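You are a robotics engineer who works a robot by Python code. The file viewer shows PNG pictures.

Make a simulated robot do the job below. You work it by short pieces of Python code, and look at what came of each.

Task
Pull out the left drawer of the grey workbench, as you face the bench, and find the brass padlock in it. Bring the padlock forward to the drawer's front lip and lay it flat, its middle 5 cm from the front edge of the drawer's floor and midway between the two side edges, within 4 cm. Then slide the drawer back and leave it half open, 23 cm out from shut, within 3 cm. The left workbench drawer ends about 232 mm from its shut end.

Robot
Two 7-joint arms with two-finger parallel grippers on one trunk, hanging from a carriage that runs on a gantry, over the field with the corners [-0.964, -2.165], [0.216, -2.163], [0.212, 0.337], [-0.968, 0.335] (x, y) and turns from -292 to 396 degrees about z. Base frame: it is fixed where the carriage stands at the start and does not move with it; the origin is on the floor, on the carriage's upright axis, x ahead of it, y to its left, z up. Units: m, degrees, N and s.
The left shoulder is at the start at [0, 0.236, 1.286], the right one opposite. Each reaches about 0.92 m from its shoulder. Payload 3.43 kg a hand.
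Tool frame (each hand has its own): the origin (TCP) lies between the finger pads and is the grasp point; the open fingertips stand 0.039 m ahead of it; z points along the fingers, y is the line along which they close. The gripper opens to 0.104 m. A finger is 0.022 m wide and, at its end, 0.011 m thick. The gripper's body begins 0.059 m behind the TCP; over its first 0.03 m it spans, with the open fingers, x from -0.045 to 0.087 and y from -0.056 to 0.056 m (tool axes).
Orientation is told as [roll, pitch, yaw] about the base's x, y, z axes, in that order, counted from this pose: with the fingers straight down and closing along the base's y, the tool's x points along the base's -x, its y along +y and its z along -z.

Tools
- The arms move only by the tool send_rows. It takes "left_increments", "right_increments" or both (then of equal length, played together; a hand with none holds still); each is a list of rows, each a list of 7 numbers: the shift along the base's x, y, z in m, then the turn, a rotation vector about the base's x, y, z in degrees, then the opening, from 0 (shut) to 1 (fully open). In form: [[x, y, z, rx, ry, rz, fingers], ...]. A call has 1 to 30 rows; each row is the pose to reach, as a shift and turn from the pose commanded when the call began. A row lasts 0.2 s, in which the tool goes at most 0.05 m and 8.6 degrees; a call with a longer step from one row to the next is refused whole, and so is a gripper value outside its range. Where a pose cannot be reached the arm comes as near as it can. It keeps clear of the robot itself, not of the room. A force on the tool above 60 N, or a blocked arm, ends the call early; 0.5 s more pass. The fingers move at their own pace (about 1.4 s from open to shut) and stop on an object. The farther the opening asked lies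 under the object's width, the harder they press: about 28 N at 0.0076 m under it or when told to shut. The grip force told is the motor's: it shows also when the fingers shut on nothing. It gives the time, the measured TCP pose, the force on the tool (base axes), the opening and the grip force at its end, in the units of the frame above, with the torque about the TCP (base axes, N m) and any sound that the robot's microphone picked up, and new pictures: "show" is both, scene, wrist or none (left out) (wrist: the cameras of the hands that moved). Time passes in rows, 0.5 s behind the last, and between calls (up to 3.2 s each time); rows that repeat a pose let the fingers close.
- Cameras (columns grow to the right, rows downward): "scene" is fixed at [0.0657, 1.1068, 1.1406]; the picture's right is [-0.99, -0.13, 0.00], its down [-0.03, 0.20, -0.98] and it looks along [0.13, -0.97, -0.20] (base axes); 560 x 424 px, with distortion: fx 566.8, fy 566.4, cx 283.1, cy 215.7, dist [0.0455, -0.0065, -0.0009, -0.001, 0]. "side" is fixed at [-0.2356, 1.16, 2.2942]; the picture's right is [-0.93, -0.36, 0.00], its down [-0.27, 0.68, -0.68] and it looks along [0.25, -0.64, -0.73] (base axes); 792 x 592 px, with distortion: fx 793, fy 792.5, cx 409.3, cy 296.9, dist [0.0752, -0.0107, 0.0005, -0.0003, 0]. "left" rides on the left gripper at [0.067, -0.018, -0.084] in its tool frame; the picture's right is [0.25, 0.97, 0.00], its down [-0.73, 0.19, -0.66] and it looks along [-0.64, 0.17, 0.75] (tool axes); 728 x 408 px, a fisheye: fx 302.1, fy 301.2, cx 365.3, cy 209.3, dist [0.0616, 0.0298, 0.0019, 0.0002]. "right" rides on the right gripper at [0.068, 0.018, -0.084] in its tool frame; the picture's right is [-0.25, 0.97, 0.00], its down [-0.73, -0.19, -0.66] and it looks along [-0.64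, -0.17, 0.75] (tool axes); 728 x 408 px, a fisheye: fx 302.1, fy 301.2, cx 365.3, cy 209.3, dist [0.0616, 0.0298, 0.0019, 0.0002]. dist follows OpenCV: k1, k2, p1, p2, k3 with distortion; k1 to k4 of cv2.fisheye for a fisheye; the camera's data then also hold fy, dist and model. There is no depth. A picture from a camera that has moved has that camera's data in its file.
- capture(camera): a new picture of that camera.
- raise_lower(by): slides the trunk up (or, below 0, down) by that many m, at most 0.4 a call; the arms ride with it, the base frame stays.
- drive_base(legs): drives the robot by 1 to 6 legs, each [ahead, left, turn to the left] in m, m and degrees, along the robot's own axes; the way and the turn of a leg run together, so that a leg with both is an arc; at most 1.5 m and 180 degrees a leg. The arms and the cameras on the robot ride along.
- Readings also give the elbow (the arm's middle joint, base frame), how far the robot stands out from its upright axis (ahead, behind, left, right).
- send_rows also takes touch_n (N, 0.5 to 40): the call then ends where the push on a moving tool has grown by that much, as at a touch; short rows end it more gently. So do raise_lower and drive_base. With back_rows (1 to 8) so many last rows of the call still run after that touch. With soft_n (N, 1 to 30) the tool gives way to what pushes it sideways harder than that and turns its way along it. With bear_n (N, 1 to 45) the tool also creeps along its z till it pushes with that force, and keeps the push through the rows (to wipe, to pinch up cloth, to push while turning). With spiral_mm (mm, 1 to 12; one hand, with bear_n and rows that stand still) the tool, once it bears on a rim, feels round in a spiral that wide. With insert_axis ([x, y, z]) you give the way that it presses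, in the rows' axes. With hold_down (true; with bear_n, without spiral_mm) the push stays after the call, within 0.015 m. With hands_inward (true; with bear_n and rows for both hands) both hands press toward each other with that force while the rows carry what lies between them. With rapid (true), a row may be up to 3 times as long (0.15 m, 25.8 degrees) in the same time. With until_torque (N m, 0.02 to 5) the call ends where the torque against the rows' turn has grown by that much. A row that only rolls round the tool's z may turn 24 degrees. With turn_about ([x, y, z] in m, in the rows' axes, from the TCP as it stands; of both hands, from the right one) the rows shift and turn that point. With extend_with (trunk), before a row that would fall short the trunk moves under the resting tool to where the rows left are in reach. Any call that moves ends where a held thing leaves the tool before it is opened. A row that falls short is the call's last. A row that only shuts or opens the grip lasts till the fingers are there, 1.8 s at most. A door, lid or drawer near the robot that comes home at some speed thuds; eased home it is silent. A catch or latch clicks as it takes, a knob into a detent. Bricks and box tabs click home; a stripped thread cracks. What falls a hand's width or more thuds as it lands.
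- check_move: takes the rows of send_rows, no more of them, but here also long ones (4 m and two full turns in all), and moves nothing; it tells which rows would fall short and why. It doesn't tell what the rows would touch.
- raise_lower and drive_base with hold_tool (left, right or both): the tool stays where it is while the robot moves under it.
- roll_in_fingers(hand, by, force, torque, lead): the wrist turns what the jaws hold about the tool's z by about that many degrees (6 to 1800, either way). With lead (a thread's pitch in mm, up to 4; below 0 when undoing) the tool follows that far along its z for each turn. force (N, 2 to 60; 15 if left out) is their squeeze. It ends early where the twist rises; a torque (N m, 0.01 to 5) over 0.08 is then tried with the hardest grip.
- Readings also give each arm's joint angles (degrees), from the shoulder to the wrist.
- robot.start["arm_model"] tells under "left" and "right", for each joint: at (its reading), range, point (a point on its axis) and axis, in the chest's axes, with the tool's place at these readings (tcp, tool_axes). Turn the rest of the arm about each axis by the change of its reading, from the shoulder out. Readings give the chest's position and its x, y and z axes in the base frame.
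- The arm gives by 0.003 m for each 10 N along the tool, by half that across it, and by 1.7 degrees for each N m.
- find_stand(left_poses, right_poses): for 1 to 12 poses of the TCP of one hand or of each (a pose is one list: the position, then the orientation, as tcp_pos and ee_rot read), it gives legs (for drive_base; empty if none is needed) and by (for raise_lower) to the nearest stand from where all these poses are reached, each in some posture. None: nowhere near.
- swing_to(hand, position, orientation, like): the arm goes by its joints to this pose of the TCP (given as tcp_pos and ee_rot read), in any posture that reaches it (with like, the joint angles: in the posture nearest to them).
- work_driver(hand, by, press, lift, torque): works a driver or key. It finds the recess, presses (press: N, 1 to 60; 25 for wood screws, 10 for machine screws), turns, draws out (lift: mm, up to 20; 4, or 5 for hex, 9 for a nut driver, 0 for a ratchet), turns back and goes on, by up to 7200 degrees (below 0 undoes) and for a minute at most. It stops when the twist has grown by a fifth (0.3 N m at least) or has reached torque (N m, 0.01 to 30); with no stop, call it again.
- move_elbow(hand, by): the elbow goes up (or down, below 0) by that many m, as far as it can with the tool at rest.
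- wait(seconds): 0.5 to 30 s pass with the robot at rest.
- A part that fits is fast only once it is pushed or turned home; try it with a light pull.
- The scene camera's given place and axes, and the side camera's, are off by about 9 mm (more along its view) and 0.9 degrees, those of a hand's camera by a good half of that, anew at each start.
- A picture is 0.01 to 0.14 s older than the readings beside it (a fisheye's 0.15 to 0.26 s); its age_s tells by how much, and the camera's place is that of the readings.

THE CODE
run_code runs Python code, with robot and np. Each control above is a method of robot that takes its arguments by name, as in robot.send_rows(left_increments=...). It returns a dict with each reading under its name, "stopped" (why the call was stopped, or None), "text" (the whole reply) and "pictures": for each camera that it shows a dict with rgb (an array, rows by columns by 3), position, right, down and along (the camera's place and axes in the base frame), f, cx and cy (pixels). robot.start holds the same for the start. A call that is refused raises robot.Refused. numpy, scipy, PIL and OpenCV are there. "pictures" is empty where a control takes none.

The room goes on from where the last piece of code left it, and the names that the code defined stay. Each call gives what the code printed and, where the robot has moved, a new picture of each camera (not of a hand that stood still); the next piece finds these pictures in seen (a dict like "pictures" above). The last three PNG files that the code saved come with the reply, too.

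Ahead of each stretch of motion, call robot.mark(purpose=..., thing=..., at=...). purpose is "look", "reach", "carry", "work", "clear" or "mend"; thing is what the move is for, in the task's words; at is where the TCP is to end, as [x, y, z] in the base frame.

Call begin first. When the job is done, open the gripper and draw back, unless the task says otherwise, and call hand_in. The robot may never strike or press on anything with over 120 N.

Request:
begin()

```text
The code runs in /workdir/runs/start0.
time_s: 0.0
left_tcp_pos: [0.2967, 0.143, 0.9672]
left_ee_rot: [0.1, 0.0, 0.0]
left_force: [-0.8, 0.0, 0.6]
left_moment: [0.02, 0.01, 0.03]
left_opening: 0.1038
left_finger_force: 0.0
left_joint angles: [-17.4, -57.3, 76.9, 95.1, 64.1, -152.8, 81.5]
left_elbow: [-0.0459, 0.2515, 1.0598]
right_tcp_pos: [0.3065, -0.1224, 0.9383]
right_ee_rot: [0.0, 0.0, -0.1]
right_force: [0.2, 0.1, 0.6]
right_moment: [0.01, -0.02, 0.03]
right_opening: 0.1038
right_finger_force: 0.1
right_joint angles: [-20.4, -58.6, 80.7, 86.7, 53.7, -139.7, 74.1]
right_elbow: [-0.0398, -0.2504, 1.0674]
trunk travel left (down, up): [-0.299, 0.341]
robot x, y, heading: [0.0012, -0.0, 0.3]
stands out: [0.363, 0.215, 0.348, 0.358]
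chest position: [-0.0002, -0.0005, 1.2878]
chest axes: [[1.0, 0.0, 0.0], [0.0, 1.0, 0.0], [0.0, 0.0, 1.0]]
at 0 s; pictures: scene, right, left, side
```

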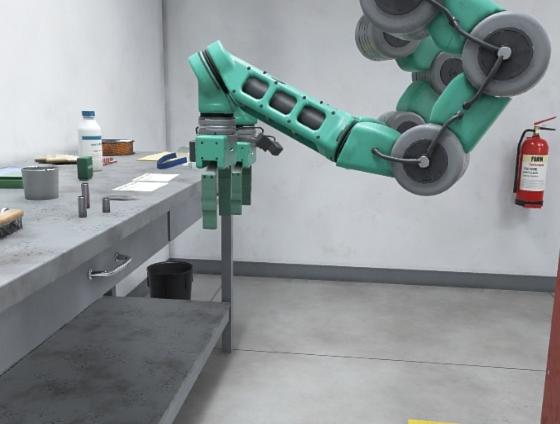

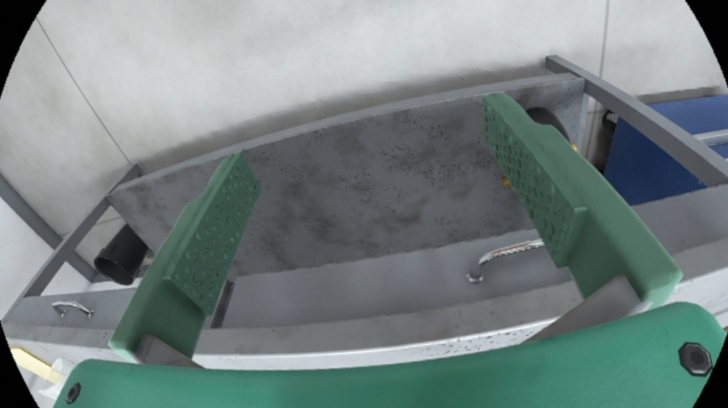

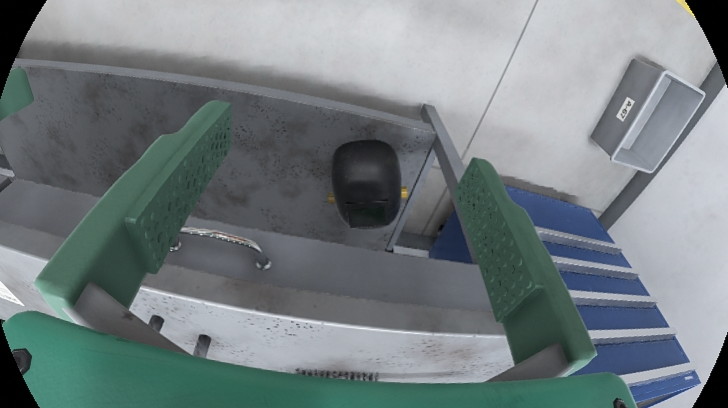

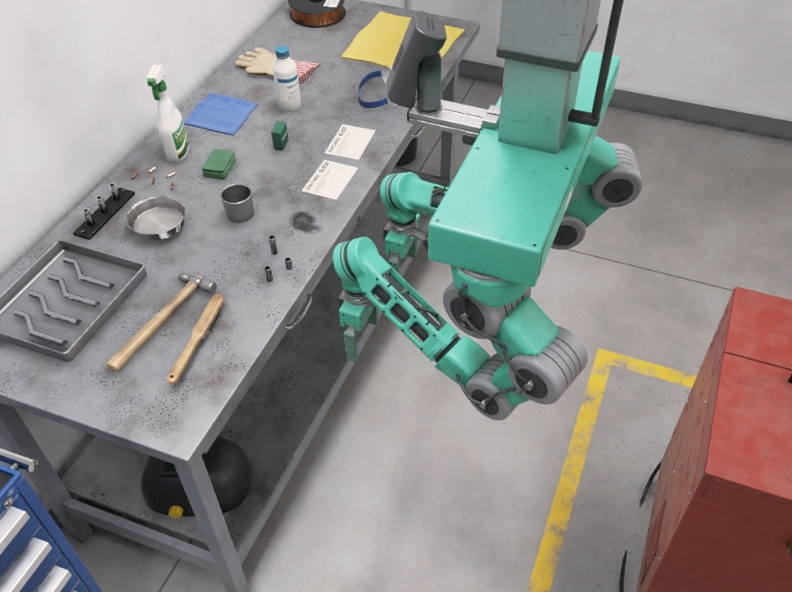

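```python
import cv2
from PIL import Image
S=robot.start
print([k for k in S.keys()])
for k,v in S['pictures'].items():
    print(k,{a:(b if a!='rgb' else b.shape) for a,b in v.items()})
print(S['arm_model'])
def save(p,name,box=None,s=2):
    im=p['rgb']
    if box: im=im[box[1]:box[3],box[0]:box[2]]
    Image.fromarray(cv2.resize(np.ascontiguousarray(im),None,fx=s,fy=s,interpolation=cv2.INTER_CUBIC)).save(name)
P0=S['pictures']
save(P0['scene'],'a.png',(0,130,280,400),4)
save(P0['left'],'b.png',None,2)
save(P0['right'],'c.png',None,2)
```

```text
['stopped', 'text', 'time_s', 'left_tcp_pos', 'left_ee_rot', 'left_force', 'left_moment', 'left_opening', 'left_finger_force', 'left_joint angles', 'left_elbow', 'right_tcp_pos', 'right_ee_rot', 'right_force', 'right_moment', 'right_opening', 'right_finger_force', 'right_joint angles', 'right_elbow', 'trunk travel left (down, up)', 'robot x, y, heading', 'stands out', 'chest position', 'chest axes', 'pictures', 'arm_model']
scene {'position': array([0.0657, 1.1068, 1.1406]), 'right': array([-0.9909, -0.1344,  0.    ]), 'down': array([-0.0273,  0.2014, -0.9791]), 'along': array([ 0.1316, -0.9703, -0.2032]), 'f': 566.8, 'cx': 283.1, 'cy': 215.7, 'fy': 566.4, 'dist': array([ 0.0455, -0.0065, -0.0009, -0.001 ,  0.    ]), 'model': 'radial', 'age_s': 0.038, 'rgb': (424, 560, 3)}
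right {'position': array([ 0.2384, -0.1046,  1.0219]), 'right': array([2.518e-01, 9.678e-01, 1.000e-04]), 'down': array([ 0.7292, -0.1899,  0.6575]), 'along': array([ 0.6363, -0.1655, -0.7535]), 'f': 302.1, 'cx': 365.3, 'cy': 209.3, 'fy': 301.2, 'dist': array([0.0616, 0.0298, 0.0019, 0.0002]), 'model': 'fisheye', 'age_s': 0.199, 'rgb': (408, 728, 3)}
left {'position': array([0.2307, 0.1254, 1.051 ]), 'right': array([-2.511e-01,  9.680e-01, -1.000e-04]), 'down': array([0.7308, 0.1896, 0.6557]), 'along': array([ 0.6348,  0.1646, -0.755 ]), 'f': 302.1, 'cx': 365.3, 'cy': 209.3, 'fy': 301.2, 'dist': array([0.0616, 0.0298, 0.0019, 0.0002]), 'model': 'fisheye', 'age_s': 0.196, 'rgb': (408, 728, 3)}
side {'position': array([-0.2356,  1.16  ,  2.2942]), 'right': array([-0.9314, -0.364 ,  0.    ]), 'down': array([-0.2659,  0.6804, -0.6829]), 'along': array([ 0.2486, -0.6361, -0.7305]), 'f': 793.0, 'cx': 409.3, 'cy': 296.9, 'fy': 792.5, 'dist': array([ 0.0752, -0.0107,  0.0005, -0.0003,  0.    ]), 'model': 'radial', 'age_s': 0.045, 'rgb': (592, 792, 3)}
{'left': {'at': [-17.36, -57.34, 76.9, 95.07, 64.14, -152.75, 81.51], 'range': [[-107.0, 107.0], [-66.0, 124.0], [-26.0, 95.0], [2.0, 147.0], [-164.0, 164.0], [-164.0, 164.0], [-172.0, 172.0]], 'point': [[0.0, 0.2359, 0.1028], [0.0, 0.2359, 0.0], [-0.1299, 0.2765, -0.0872], [-0.0445, 0.2498, -0.2271], [0.075, 0.2125, -0.2109], [0.2971, 0.143, -0.1042], [0.2972, 0.143, -0.1742]], 'axis': [[0.0, 0.0, 1.0], [-0.2984, -0.9544, 0.0], [-0.2984, -0.9544, 0.0], [-0.2984, -0.9544, 0.0], [-0.8676, 0.2713, -0.4167], [-0.8566, -0.1279, 0.4999], [-0.0003, 0.0, 1.0]], 'slides': [False, False, False, False, False, False, False], 'tcp': [0.2972, 0.143, -0.3187], 'tool_axes': [[-1.0, 0.0, -0.0003], [0.0, 1.0, 0.0], [0.0003, 0.0, -1.0]]}, 'right': {'at':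 [-20.4, -58.56, 80.73, 86.65, 53.71, -139.73, 74.1], 'range': [[-107.0, 107.0], [-66.0, 124.0], [-26.0, 95.0], [2.0, 147.0], [-164.0, 164.0], [-164.0, 164.0], [-172.0, 172.0]], 'point': [[0.0, -0.2359, 0.1028], [0.0, -0.2359, 0.0], [-0.1293, -0.284, -0.0843], [-0.0396, -0.2506, -0.2199], [0.0787, -0.2066, -0.2166], [0.3059, -0.1222, -0.134], [0.3059, -0.1222, -0.204]], 'axis': [[0.0, 0.0, -1.0], [0.3485, -0.9373, 0.0], [0.3485, -0.9373, 0.0], [0.3485, -0.9373, 0.0], [0.8872, 0.3299, 0.3225], [0.8334, -0.2369, -0.4994], [0.0008, -0.0005, -1.0]], 'slides': [False, False, False, False, False, False, False], 'tcp': [0.3061, -0.1223, -0.3485], 'tool_axes': [[-1.0, -0.0008, -0.0008], [-0.0008, 1.0, -0.0005], [0.0008, -0.0005, -1.0]]}}
at 0 s; pictures: a.png, b.png, c.png
```

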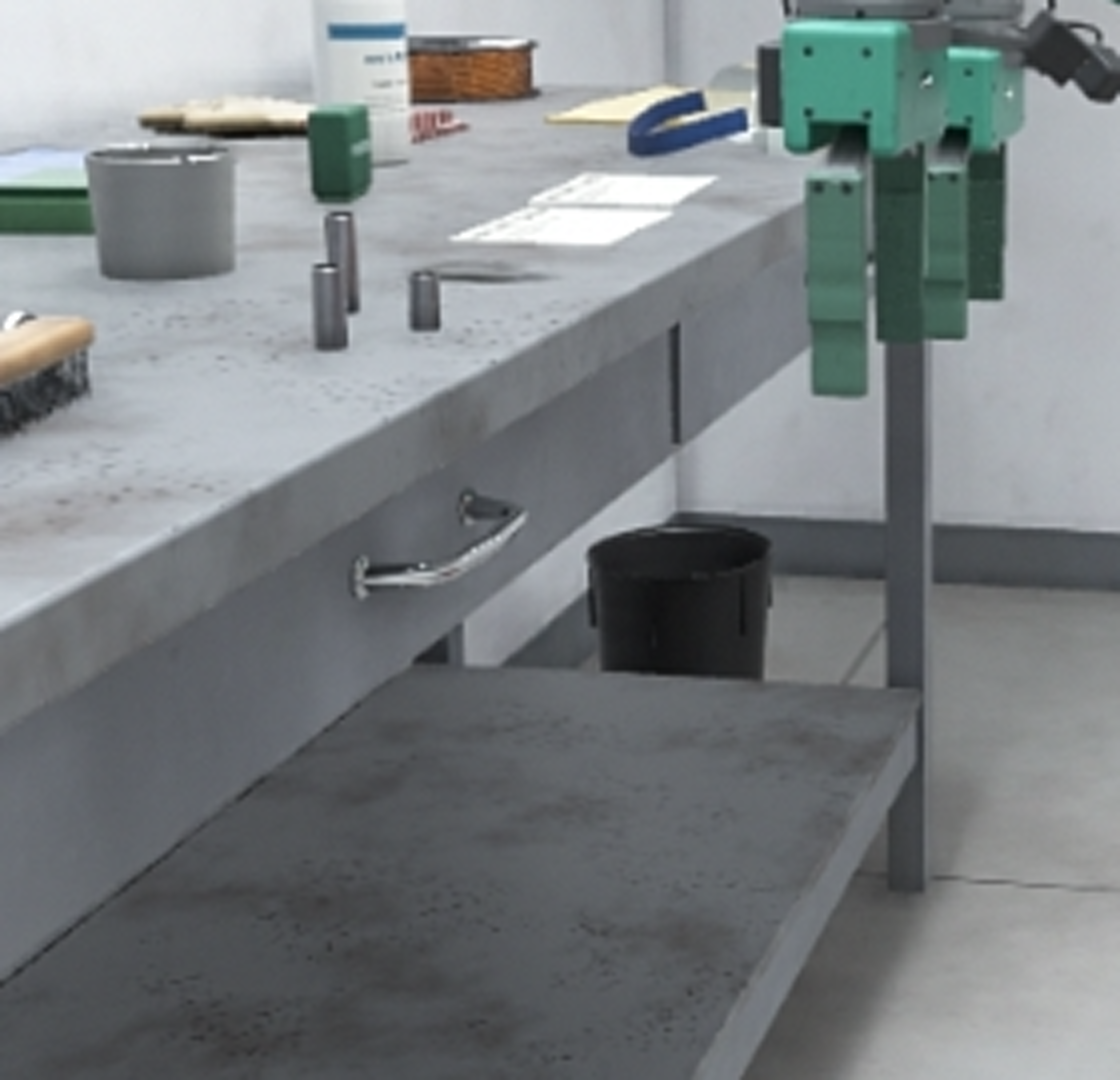

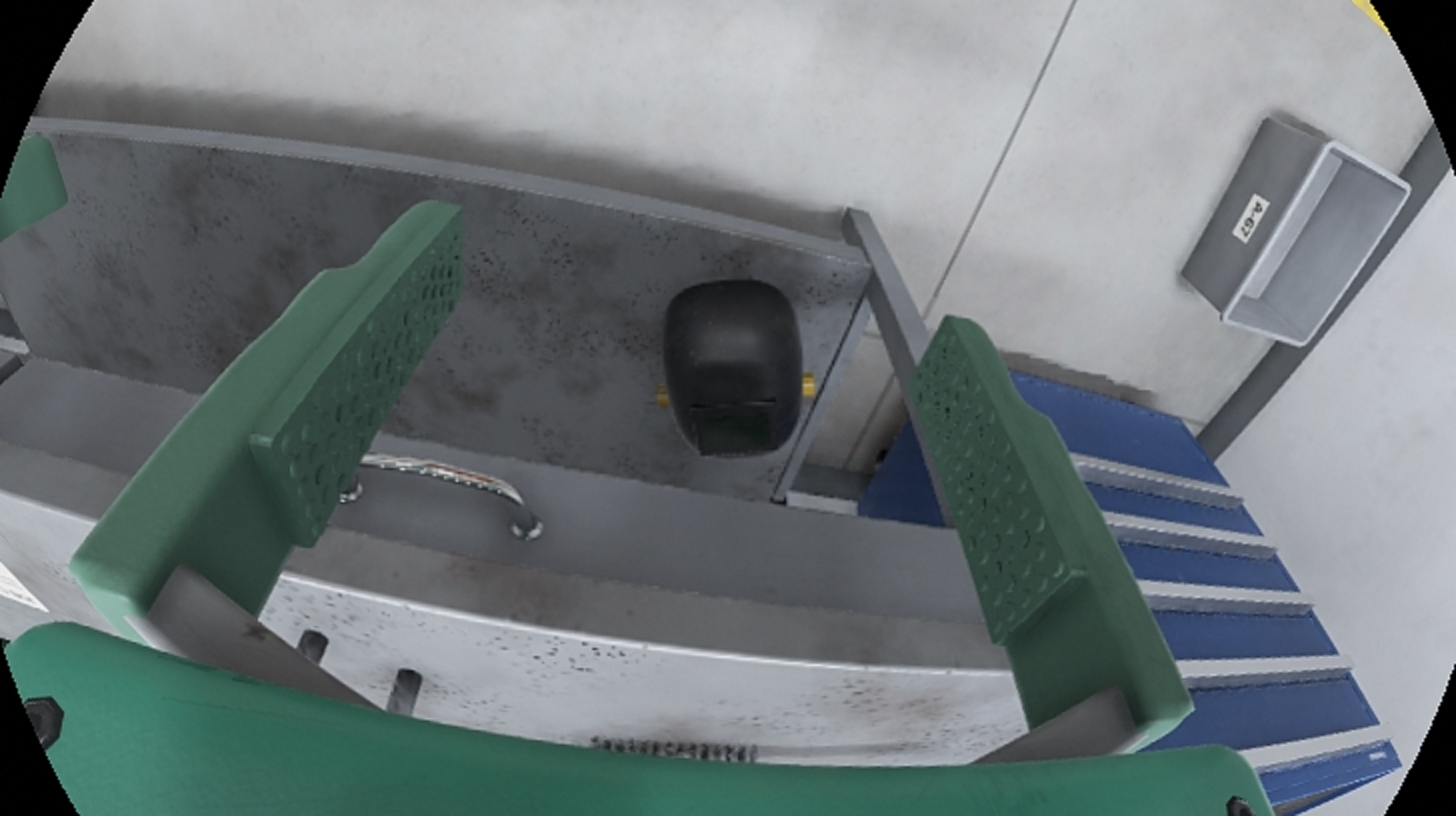

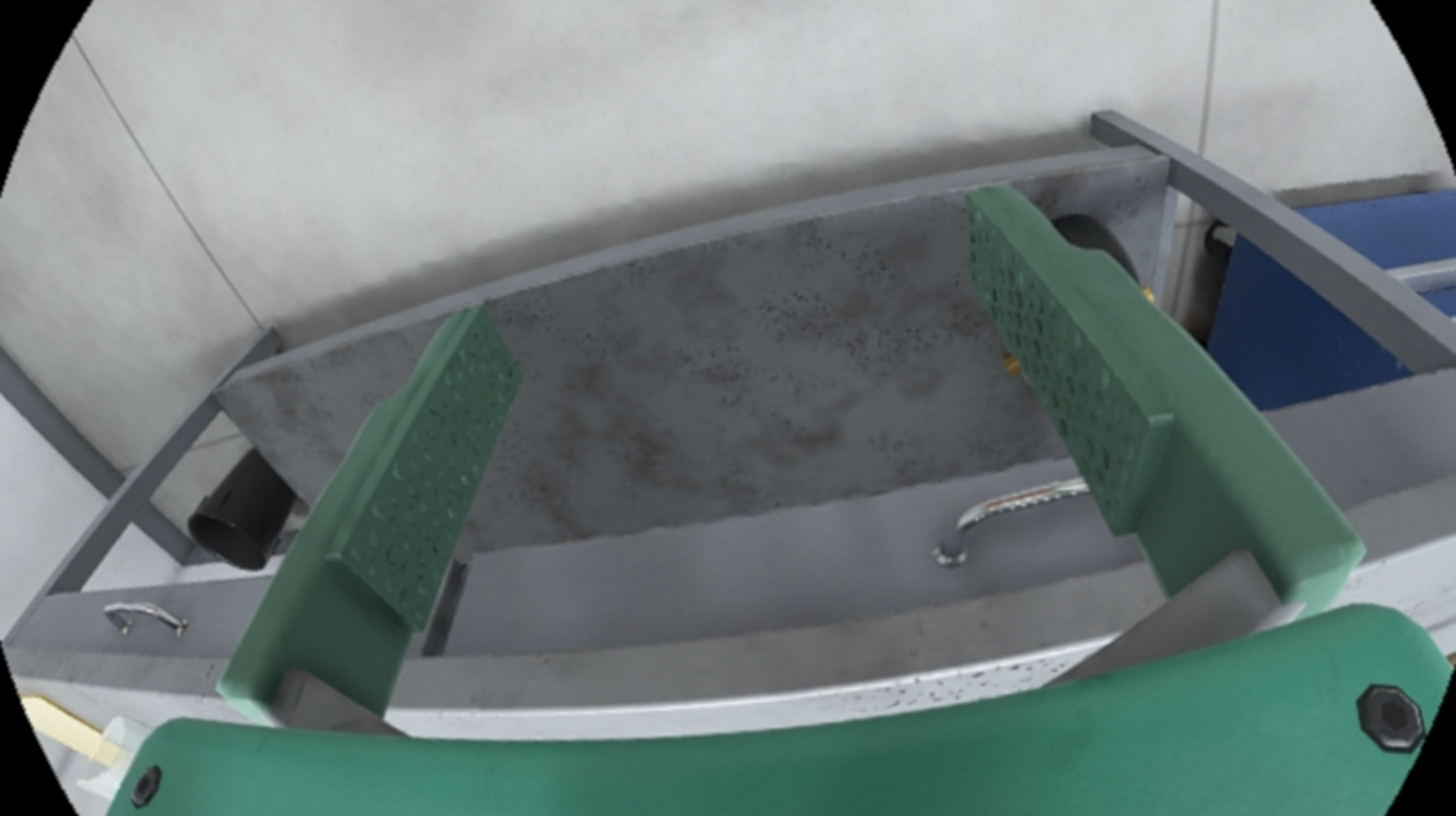

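```python
from scipy.spatial.transform import Rotation as Rot
np.set_printoptions(precision=4,suppress=True)
def KD(p):
    return np.array([[p['f'],0,p['cx']],[0,p.get('fy',p['f']),p['cy']],[0,0,1.]]),np.array(p['dist'],float)
def Rc(p): return np.array([p['right'],p['down'],p['along']],float).T
def ray(p,uv):
    K,D=KD(p); a=np.array(uv,float).reshape(1,1,2)
    if p['model']=='fisheye':
        xd=(uv[0]-K[0,2])/K[0,0]; yd=(uv[1]-K[1,2])/K[1,1]; rd=np.hypot(xd,yd); t=rd
        for i in range(30):
            f=t*(1+D[0]*t**2+D[1]*t**4+D[2]*t**6+D[3]*t**8)-rd
            df=1+3*D[0]*t**2+5*D[1]*t**4+7*D[2]*t**6+9*D[3]*t**8
            t-=f/df
        d=np.array([np.sin(t)*xd/max(rd,1e-9),np.sin(t)*yd/max(rd,1e-9),np.cos(t)])
    else:
        n=cv2.undistortPoints(a,K,D).ravel(); d=np.array([n[0],n[1],1.])
    d=Rc(p)@d
    return np.array(p['position'],float),d/np.linalg.norm(d)
def proj(p,X):
    K,D=KD(p); X=np.atleast_2d(np.array(X,float)); c=(X-np.array(p['position']))@Rc(p)
    if p['model']=='fisheye':
        r=np.hypot(c[:,0],c[:,1]); t=np.arctan2(r,c[:,2]); td=t*(1+D[0]*t**2+D[1]*t**4+D[2]*t**6+D[3]*t**8)
        return np.stack([K[0,0]*td*c[:,0]/r+K[0,2],K[1,1]*td*c[:,1]/r+K[1,2]],1)
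    return cv2.projectPoints(c.reshape(-1,1,3),np.zeros(3),np.zeros(3),K,D)[0].reshape(-1,2)
def tri(obs):
    A=np.zeros((3,3));b=np.zeros(3);rs=[ray(p,uv) for p,uv in obs]
    for o,d in rs:
        M=np.eye(3)-np.outer(d,d);A+=M;b+=M@o
    X=np.linalg.solve(A,b)
    return X,[round(float(np.linalg.norm(np.cross(X-o,d))),4) for o,d in rs]
def hit(p,uv,axis,val):
    o,d=ray(p,uv); return o+d*(val-o[axis])/d[axis]
sc,sd,L,R=P0['scene'],P0['side'],P0['left'],P0['right']
print('left post',tri([(sc,(89.6,273.9)),(L,(263.3,263.3))]))
print('right post',tri([(sc,(116.1,256.4)),(L,(174.2,244.7)),(R,(474.7,277.2))]))
print('right post LR',tri([(L,(174.2,244.7)),(R,(474.7,277.2))]))
print('gap bottom',tri([(sc,(168.5,240.3)),(R,(230.5,281))]))
save(sd,'a.png',(150,230,400,592),4)
save(sd,'b.png',(250,0,500,300),4)
```

```text
left post (array([0.5976, 0.0663, 0.7874]), [0.0052, 0.0052])
right post (array([ 0.5865, -0.0529,  0.7947]), [0.01, 0.0143, 0.0091])
right post LR (array([ 0.5513, -0.05  ,  0.8153]), [0.0, 0.0])
gap bottom (array([ 0.613 , -0.4597,  0.7218]), [0.0095, 0.0095])
at 0 s; pictures: a.png, b.png
```

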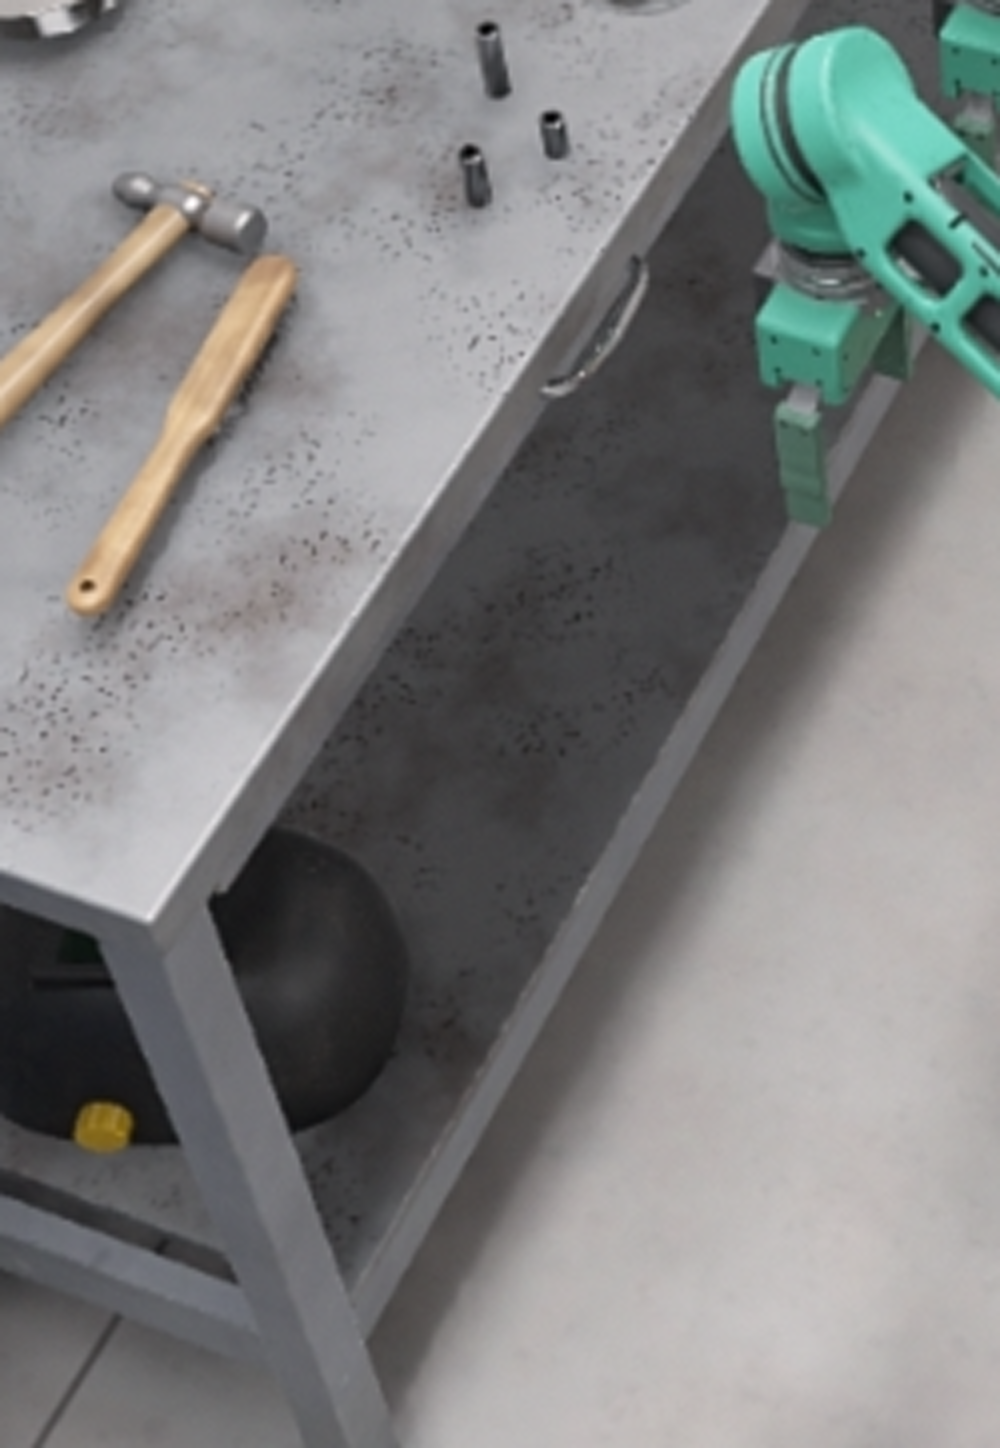

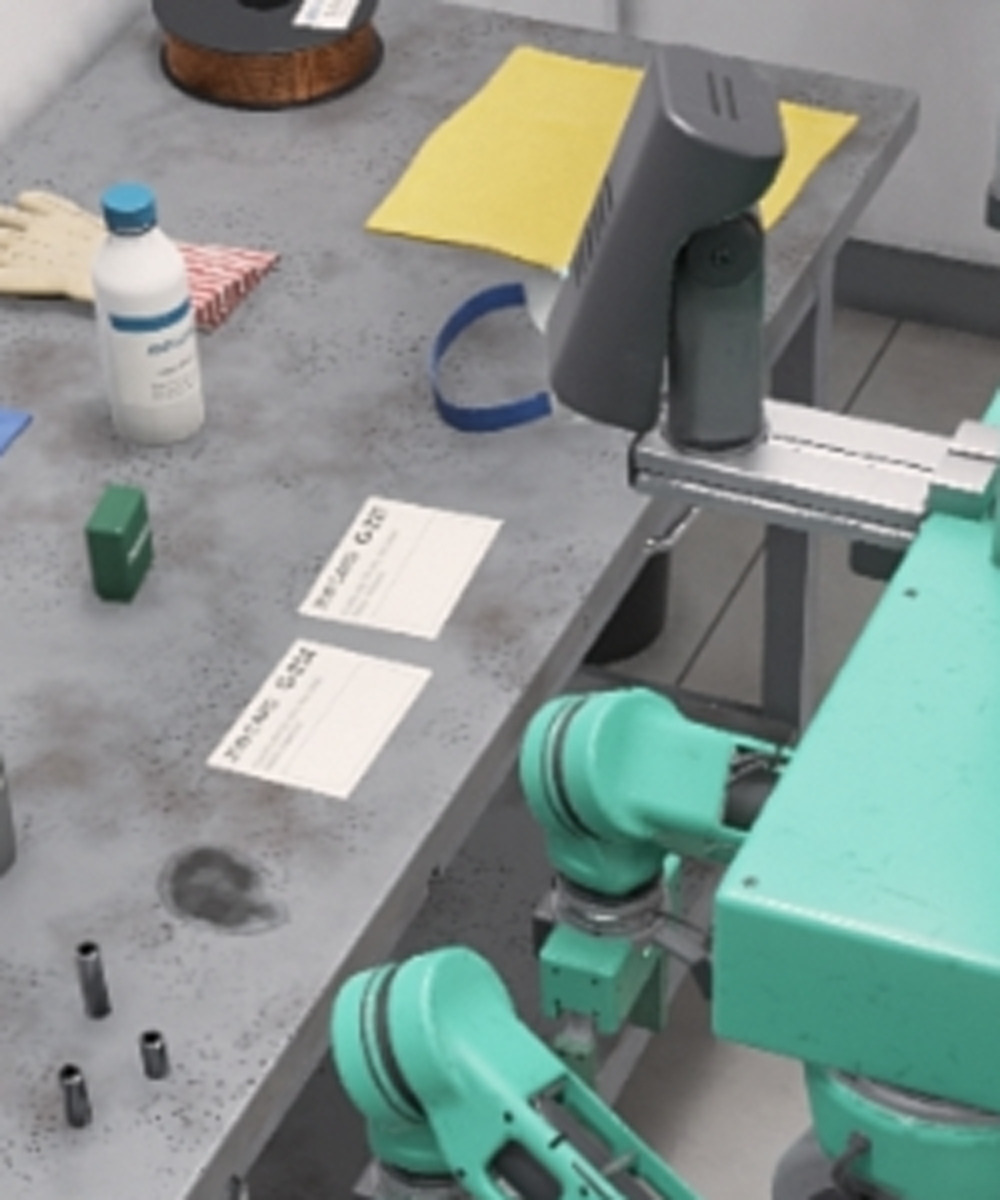

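```python
def crop(p,box,s=6,pts=None,step=10):
    im=np.ascontiguousarray(p['rgb'][box[1]:box[3],box[0]:box[2]])
    im=cv2.resize(im,None,fx=s,fy=s,interpolation=cv2.INTER_CUBIC)
    for u in range((box[0]//step+1)*step,box[2],step):
        x=int((u-box[0]+.5)*s); cv2.line(im,(x,0),(x,8),(255,255,0),1); cv2.putText(im,str(u),(x-12,20),0,.38,(255,255,0),1)
    for v in range((box[1]//step+1)*step,box[3],step):
        y=int((v-box[1]+.5)*s); cv2.line(im,(0,y),(8,y),(255,255,0),1); cv2.putText(im,str(v),(10,y+4),0,.38,(255,255,0),1)
    if pts is not None:
        for u,v in proj(p,pts):
            cv2.circle(im,(int((u-box[0]+.5)*s),int((v-box[1]+.5)*s)),3,(255,0,0),-1)
    return im
R0=np.array([[-1,0,0],[0,1,0],[0,0,-1.]]).T
def Rtool(rpy): return Rot.from_euler('xyz',rpy,degrees=True).as_matrix()@R0
def tips(r,h):
    T=np.array(r[h+'_tcp_pos']);M=Rtool(r[h+'_ee_rot']);o=r[h+'_opening']/2
    return np.array([T+M@np.array([x,s*(o+t),.039]) for s in(-1,1) for t in(0,.011) for x in(-.011,.011)])
tp=np.vstack([tips(S,'left'),tips(S,'right')])
Image.fromarray(np.hstack([crop(sc,(185,130,275,240),8,tp),crop(sd,(330,260,420,370),8,tp)])).save('a.png')
Image.fromarray(np.hstack([crop(L,(170,80,260,180),8,tp),crop(L,(430,140,520,240),8,tp)])).save('b.png')
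Image.fromarray(np.hstack([crop(R,(190,130,280,230),8,tp),crop(R,(460,70,550,170),8,tp)])).save('c.png')
```

```text
at 0 s; pictures: a.png, b.png, c.png
```

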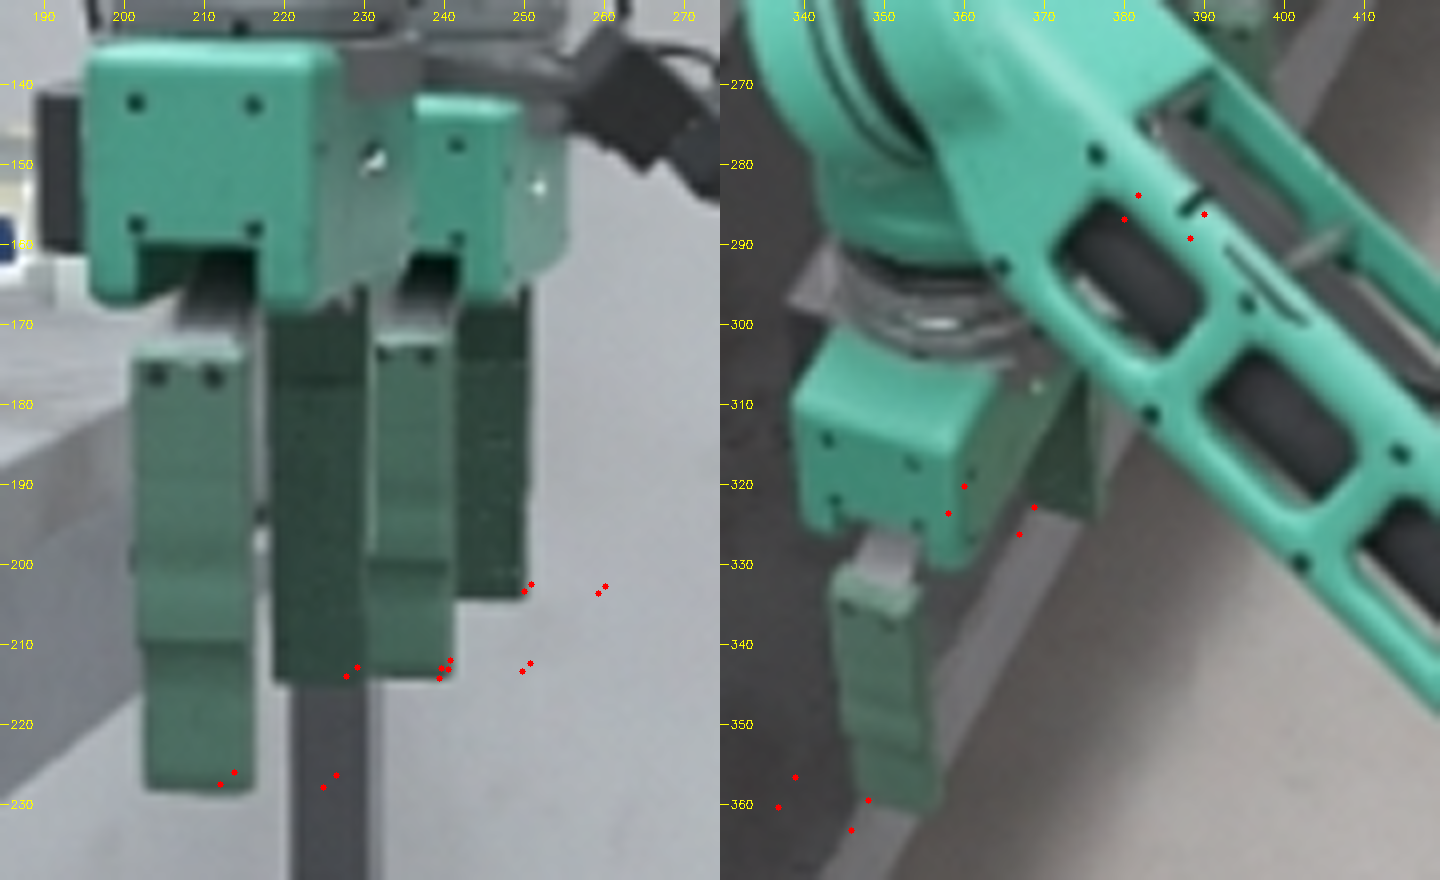

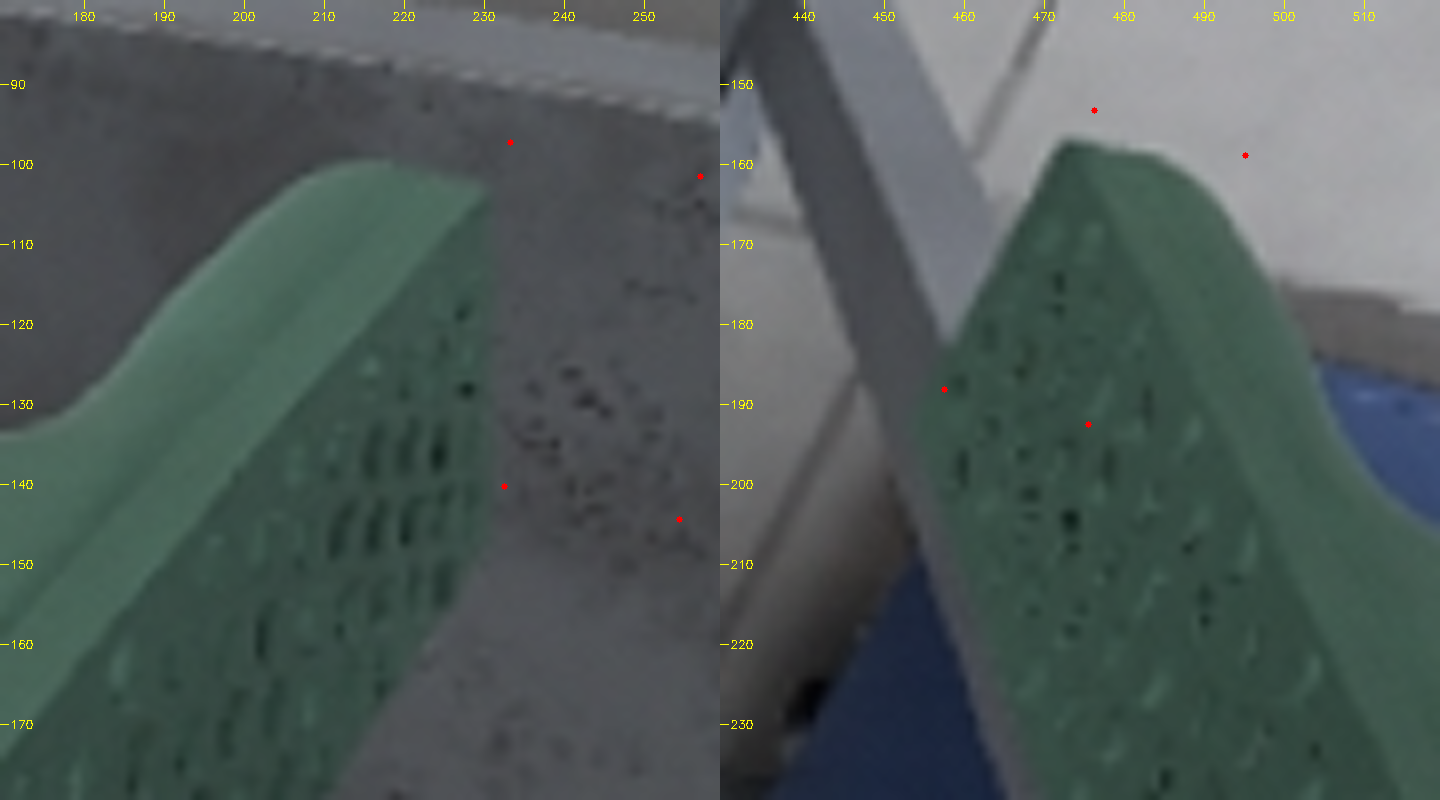

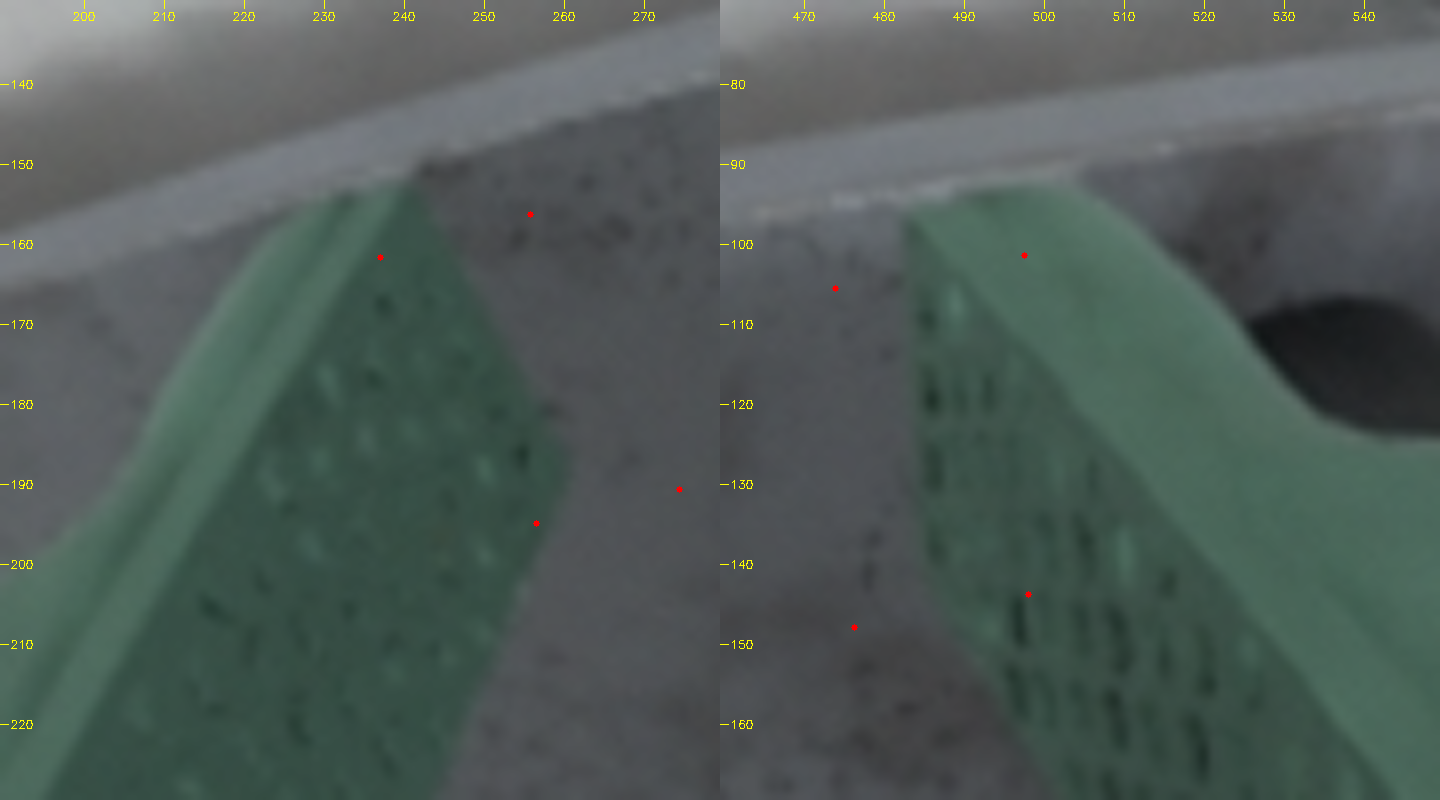

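```python
Image.fromarray(np.vstack([np.hstack([crop(sc,(60,160,180,260),6),crop(sc,(150,280,270,380),6)]),np.hstack([crop(sc,(60,220,180,320),6),crop(sd,(240,225,360,325),6)])])).save('a.png')
Image.fromarray(np.vstack([np.hstack([crop(L,(360,85,480,185),6),crop(L,(310,165,430,265),6)]),np.hstack([crop(L,(120,290,240,390),6),crop(L,(160,200,280,300),6)])])).save('b.png')
Image.fromarray(np.vstack([np.hstack([crop(R,(490,40,610,140),6),crop(R,(480,110,600,210),6)]),np.hstack([crop(R,(60,140,180,240),6),crop(R,(440,210,560,310),6)])])).save('c.png')
```

```text
at 0 s; pictures: a.png, b.png, c.png
```

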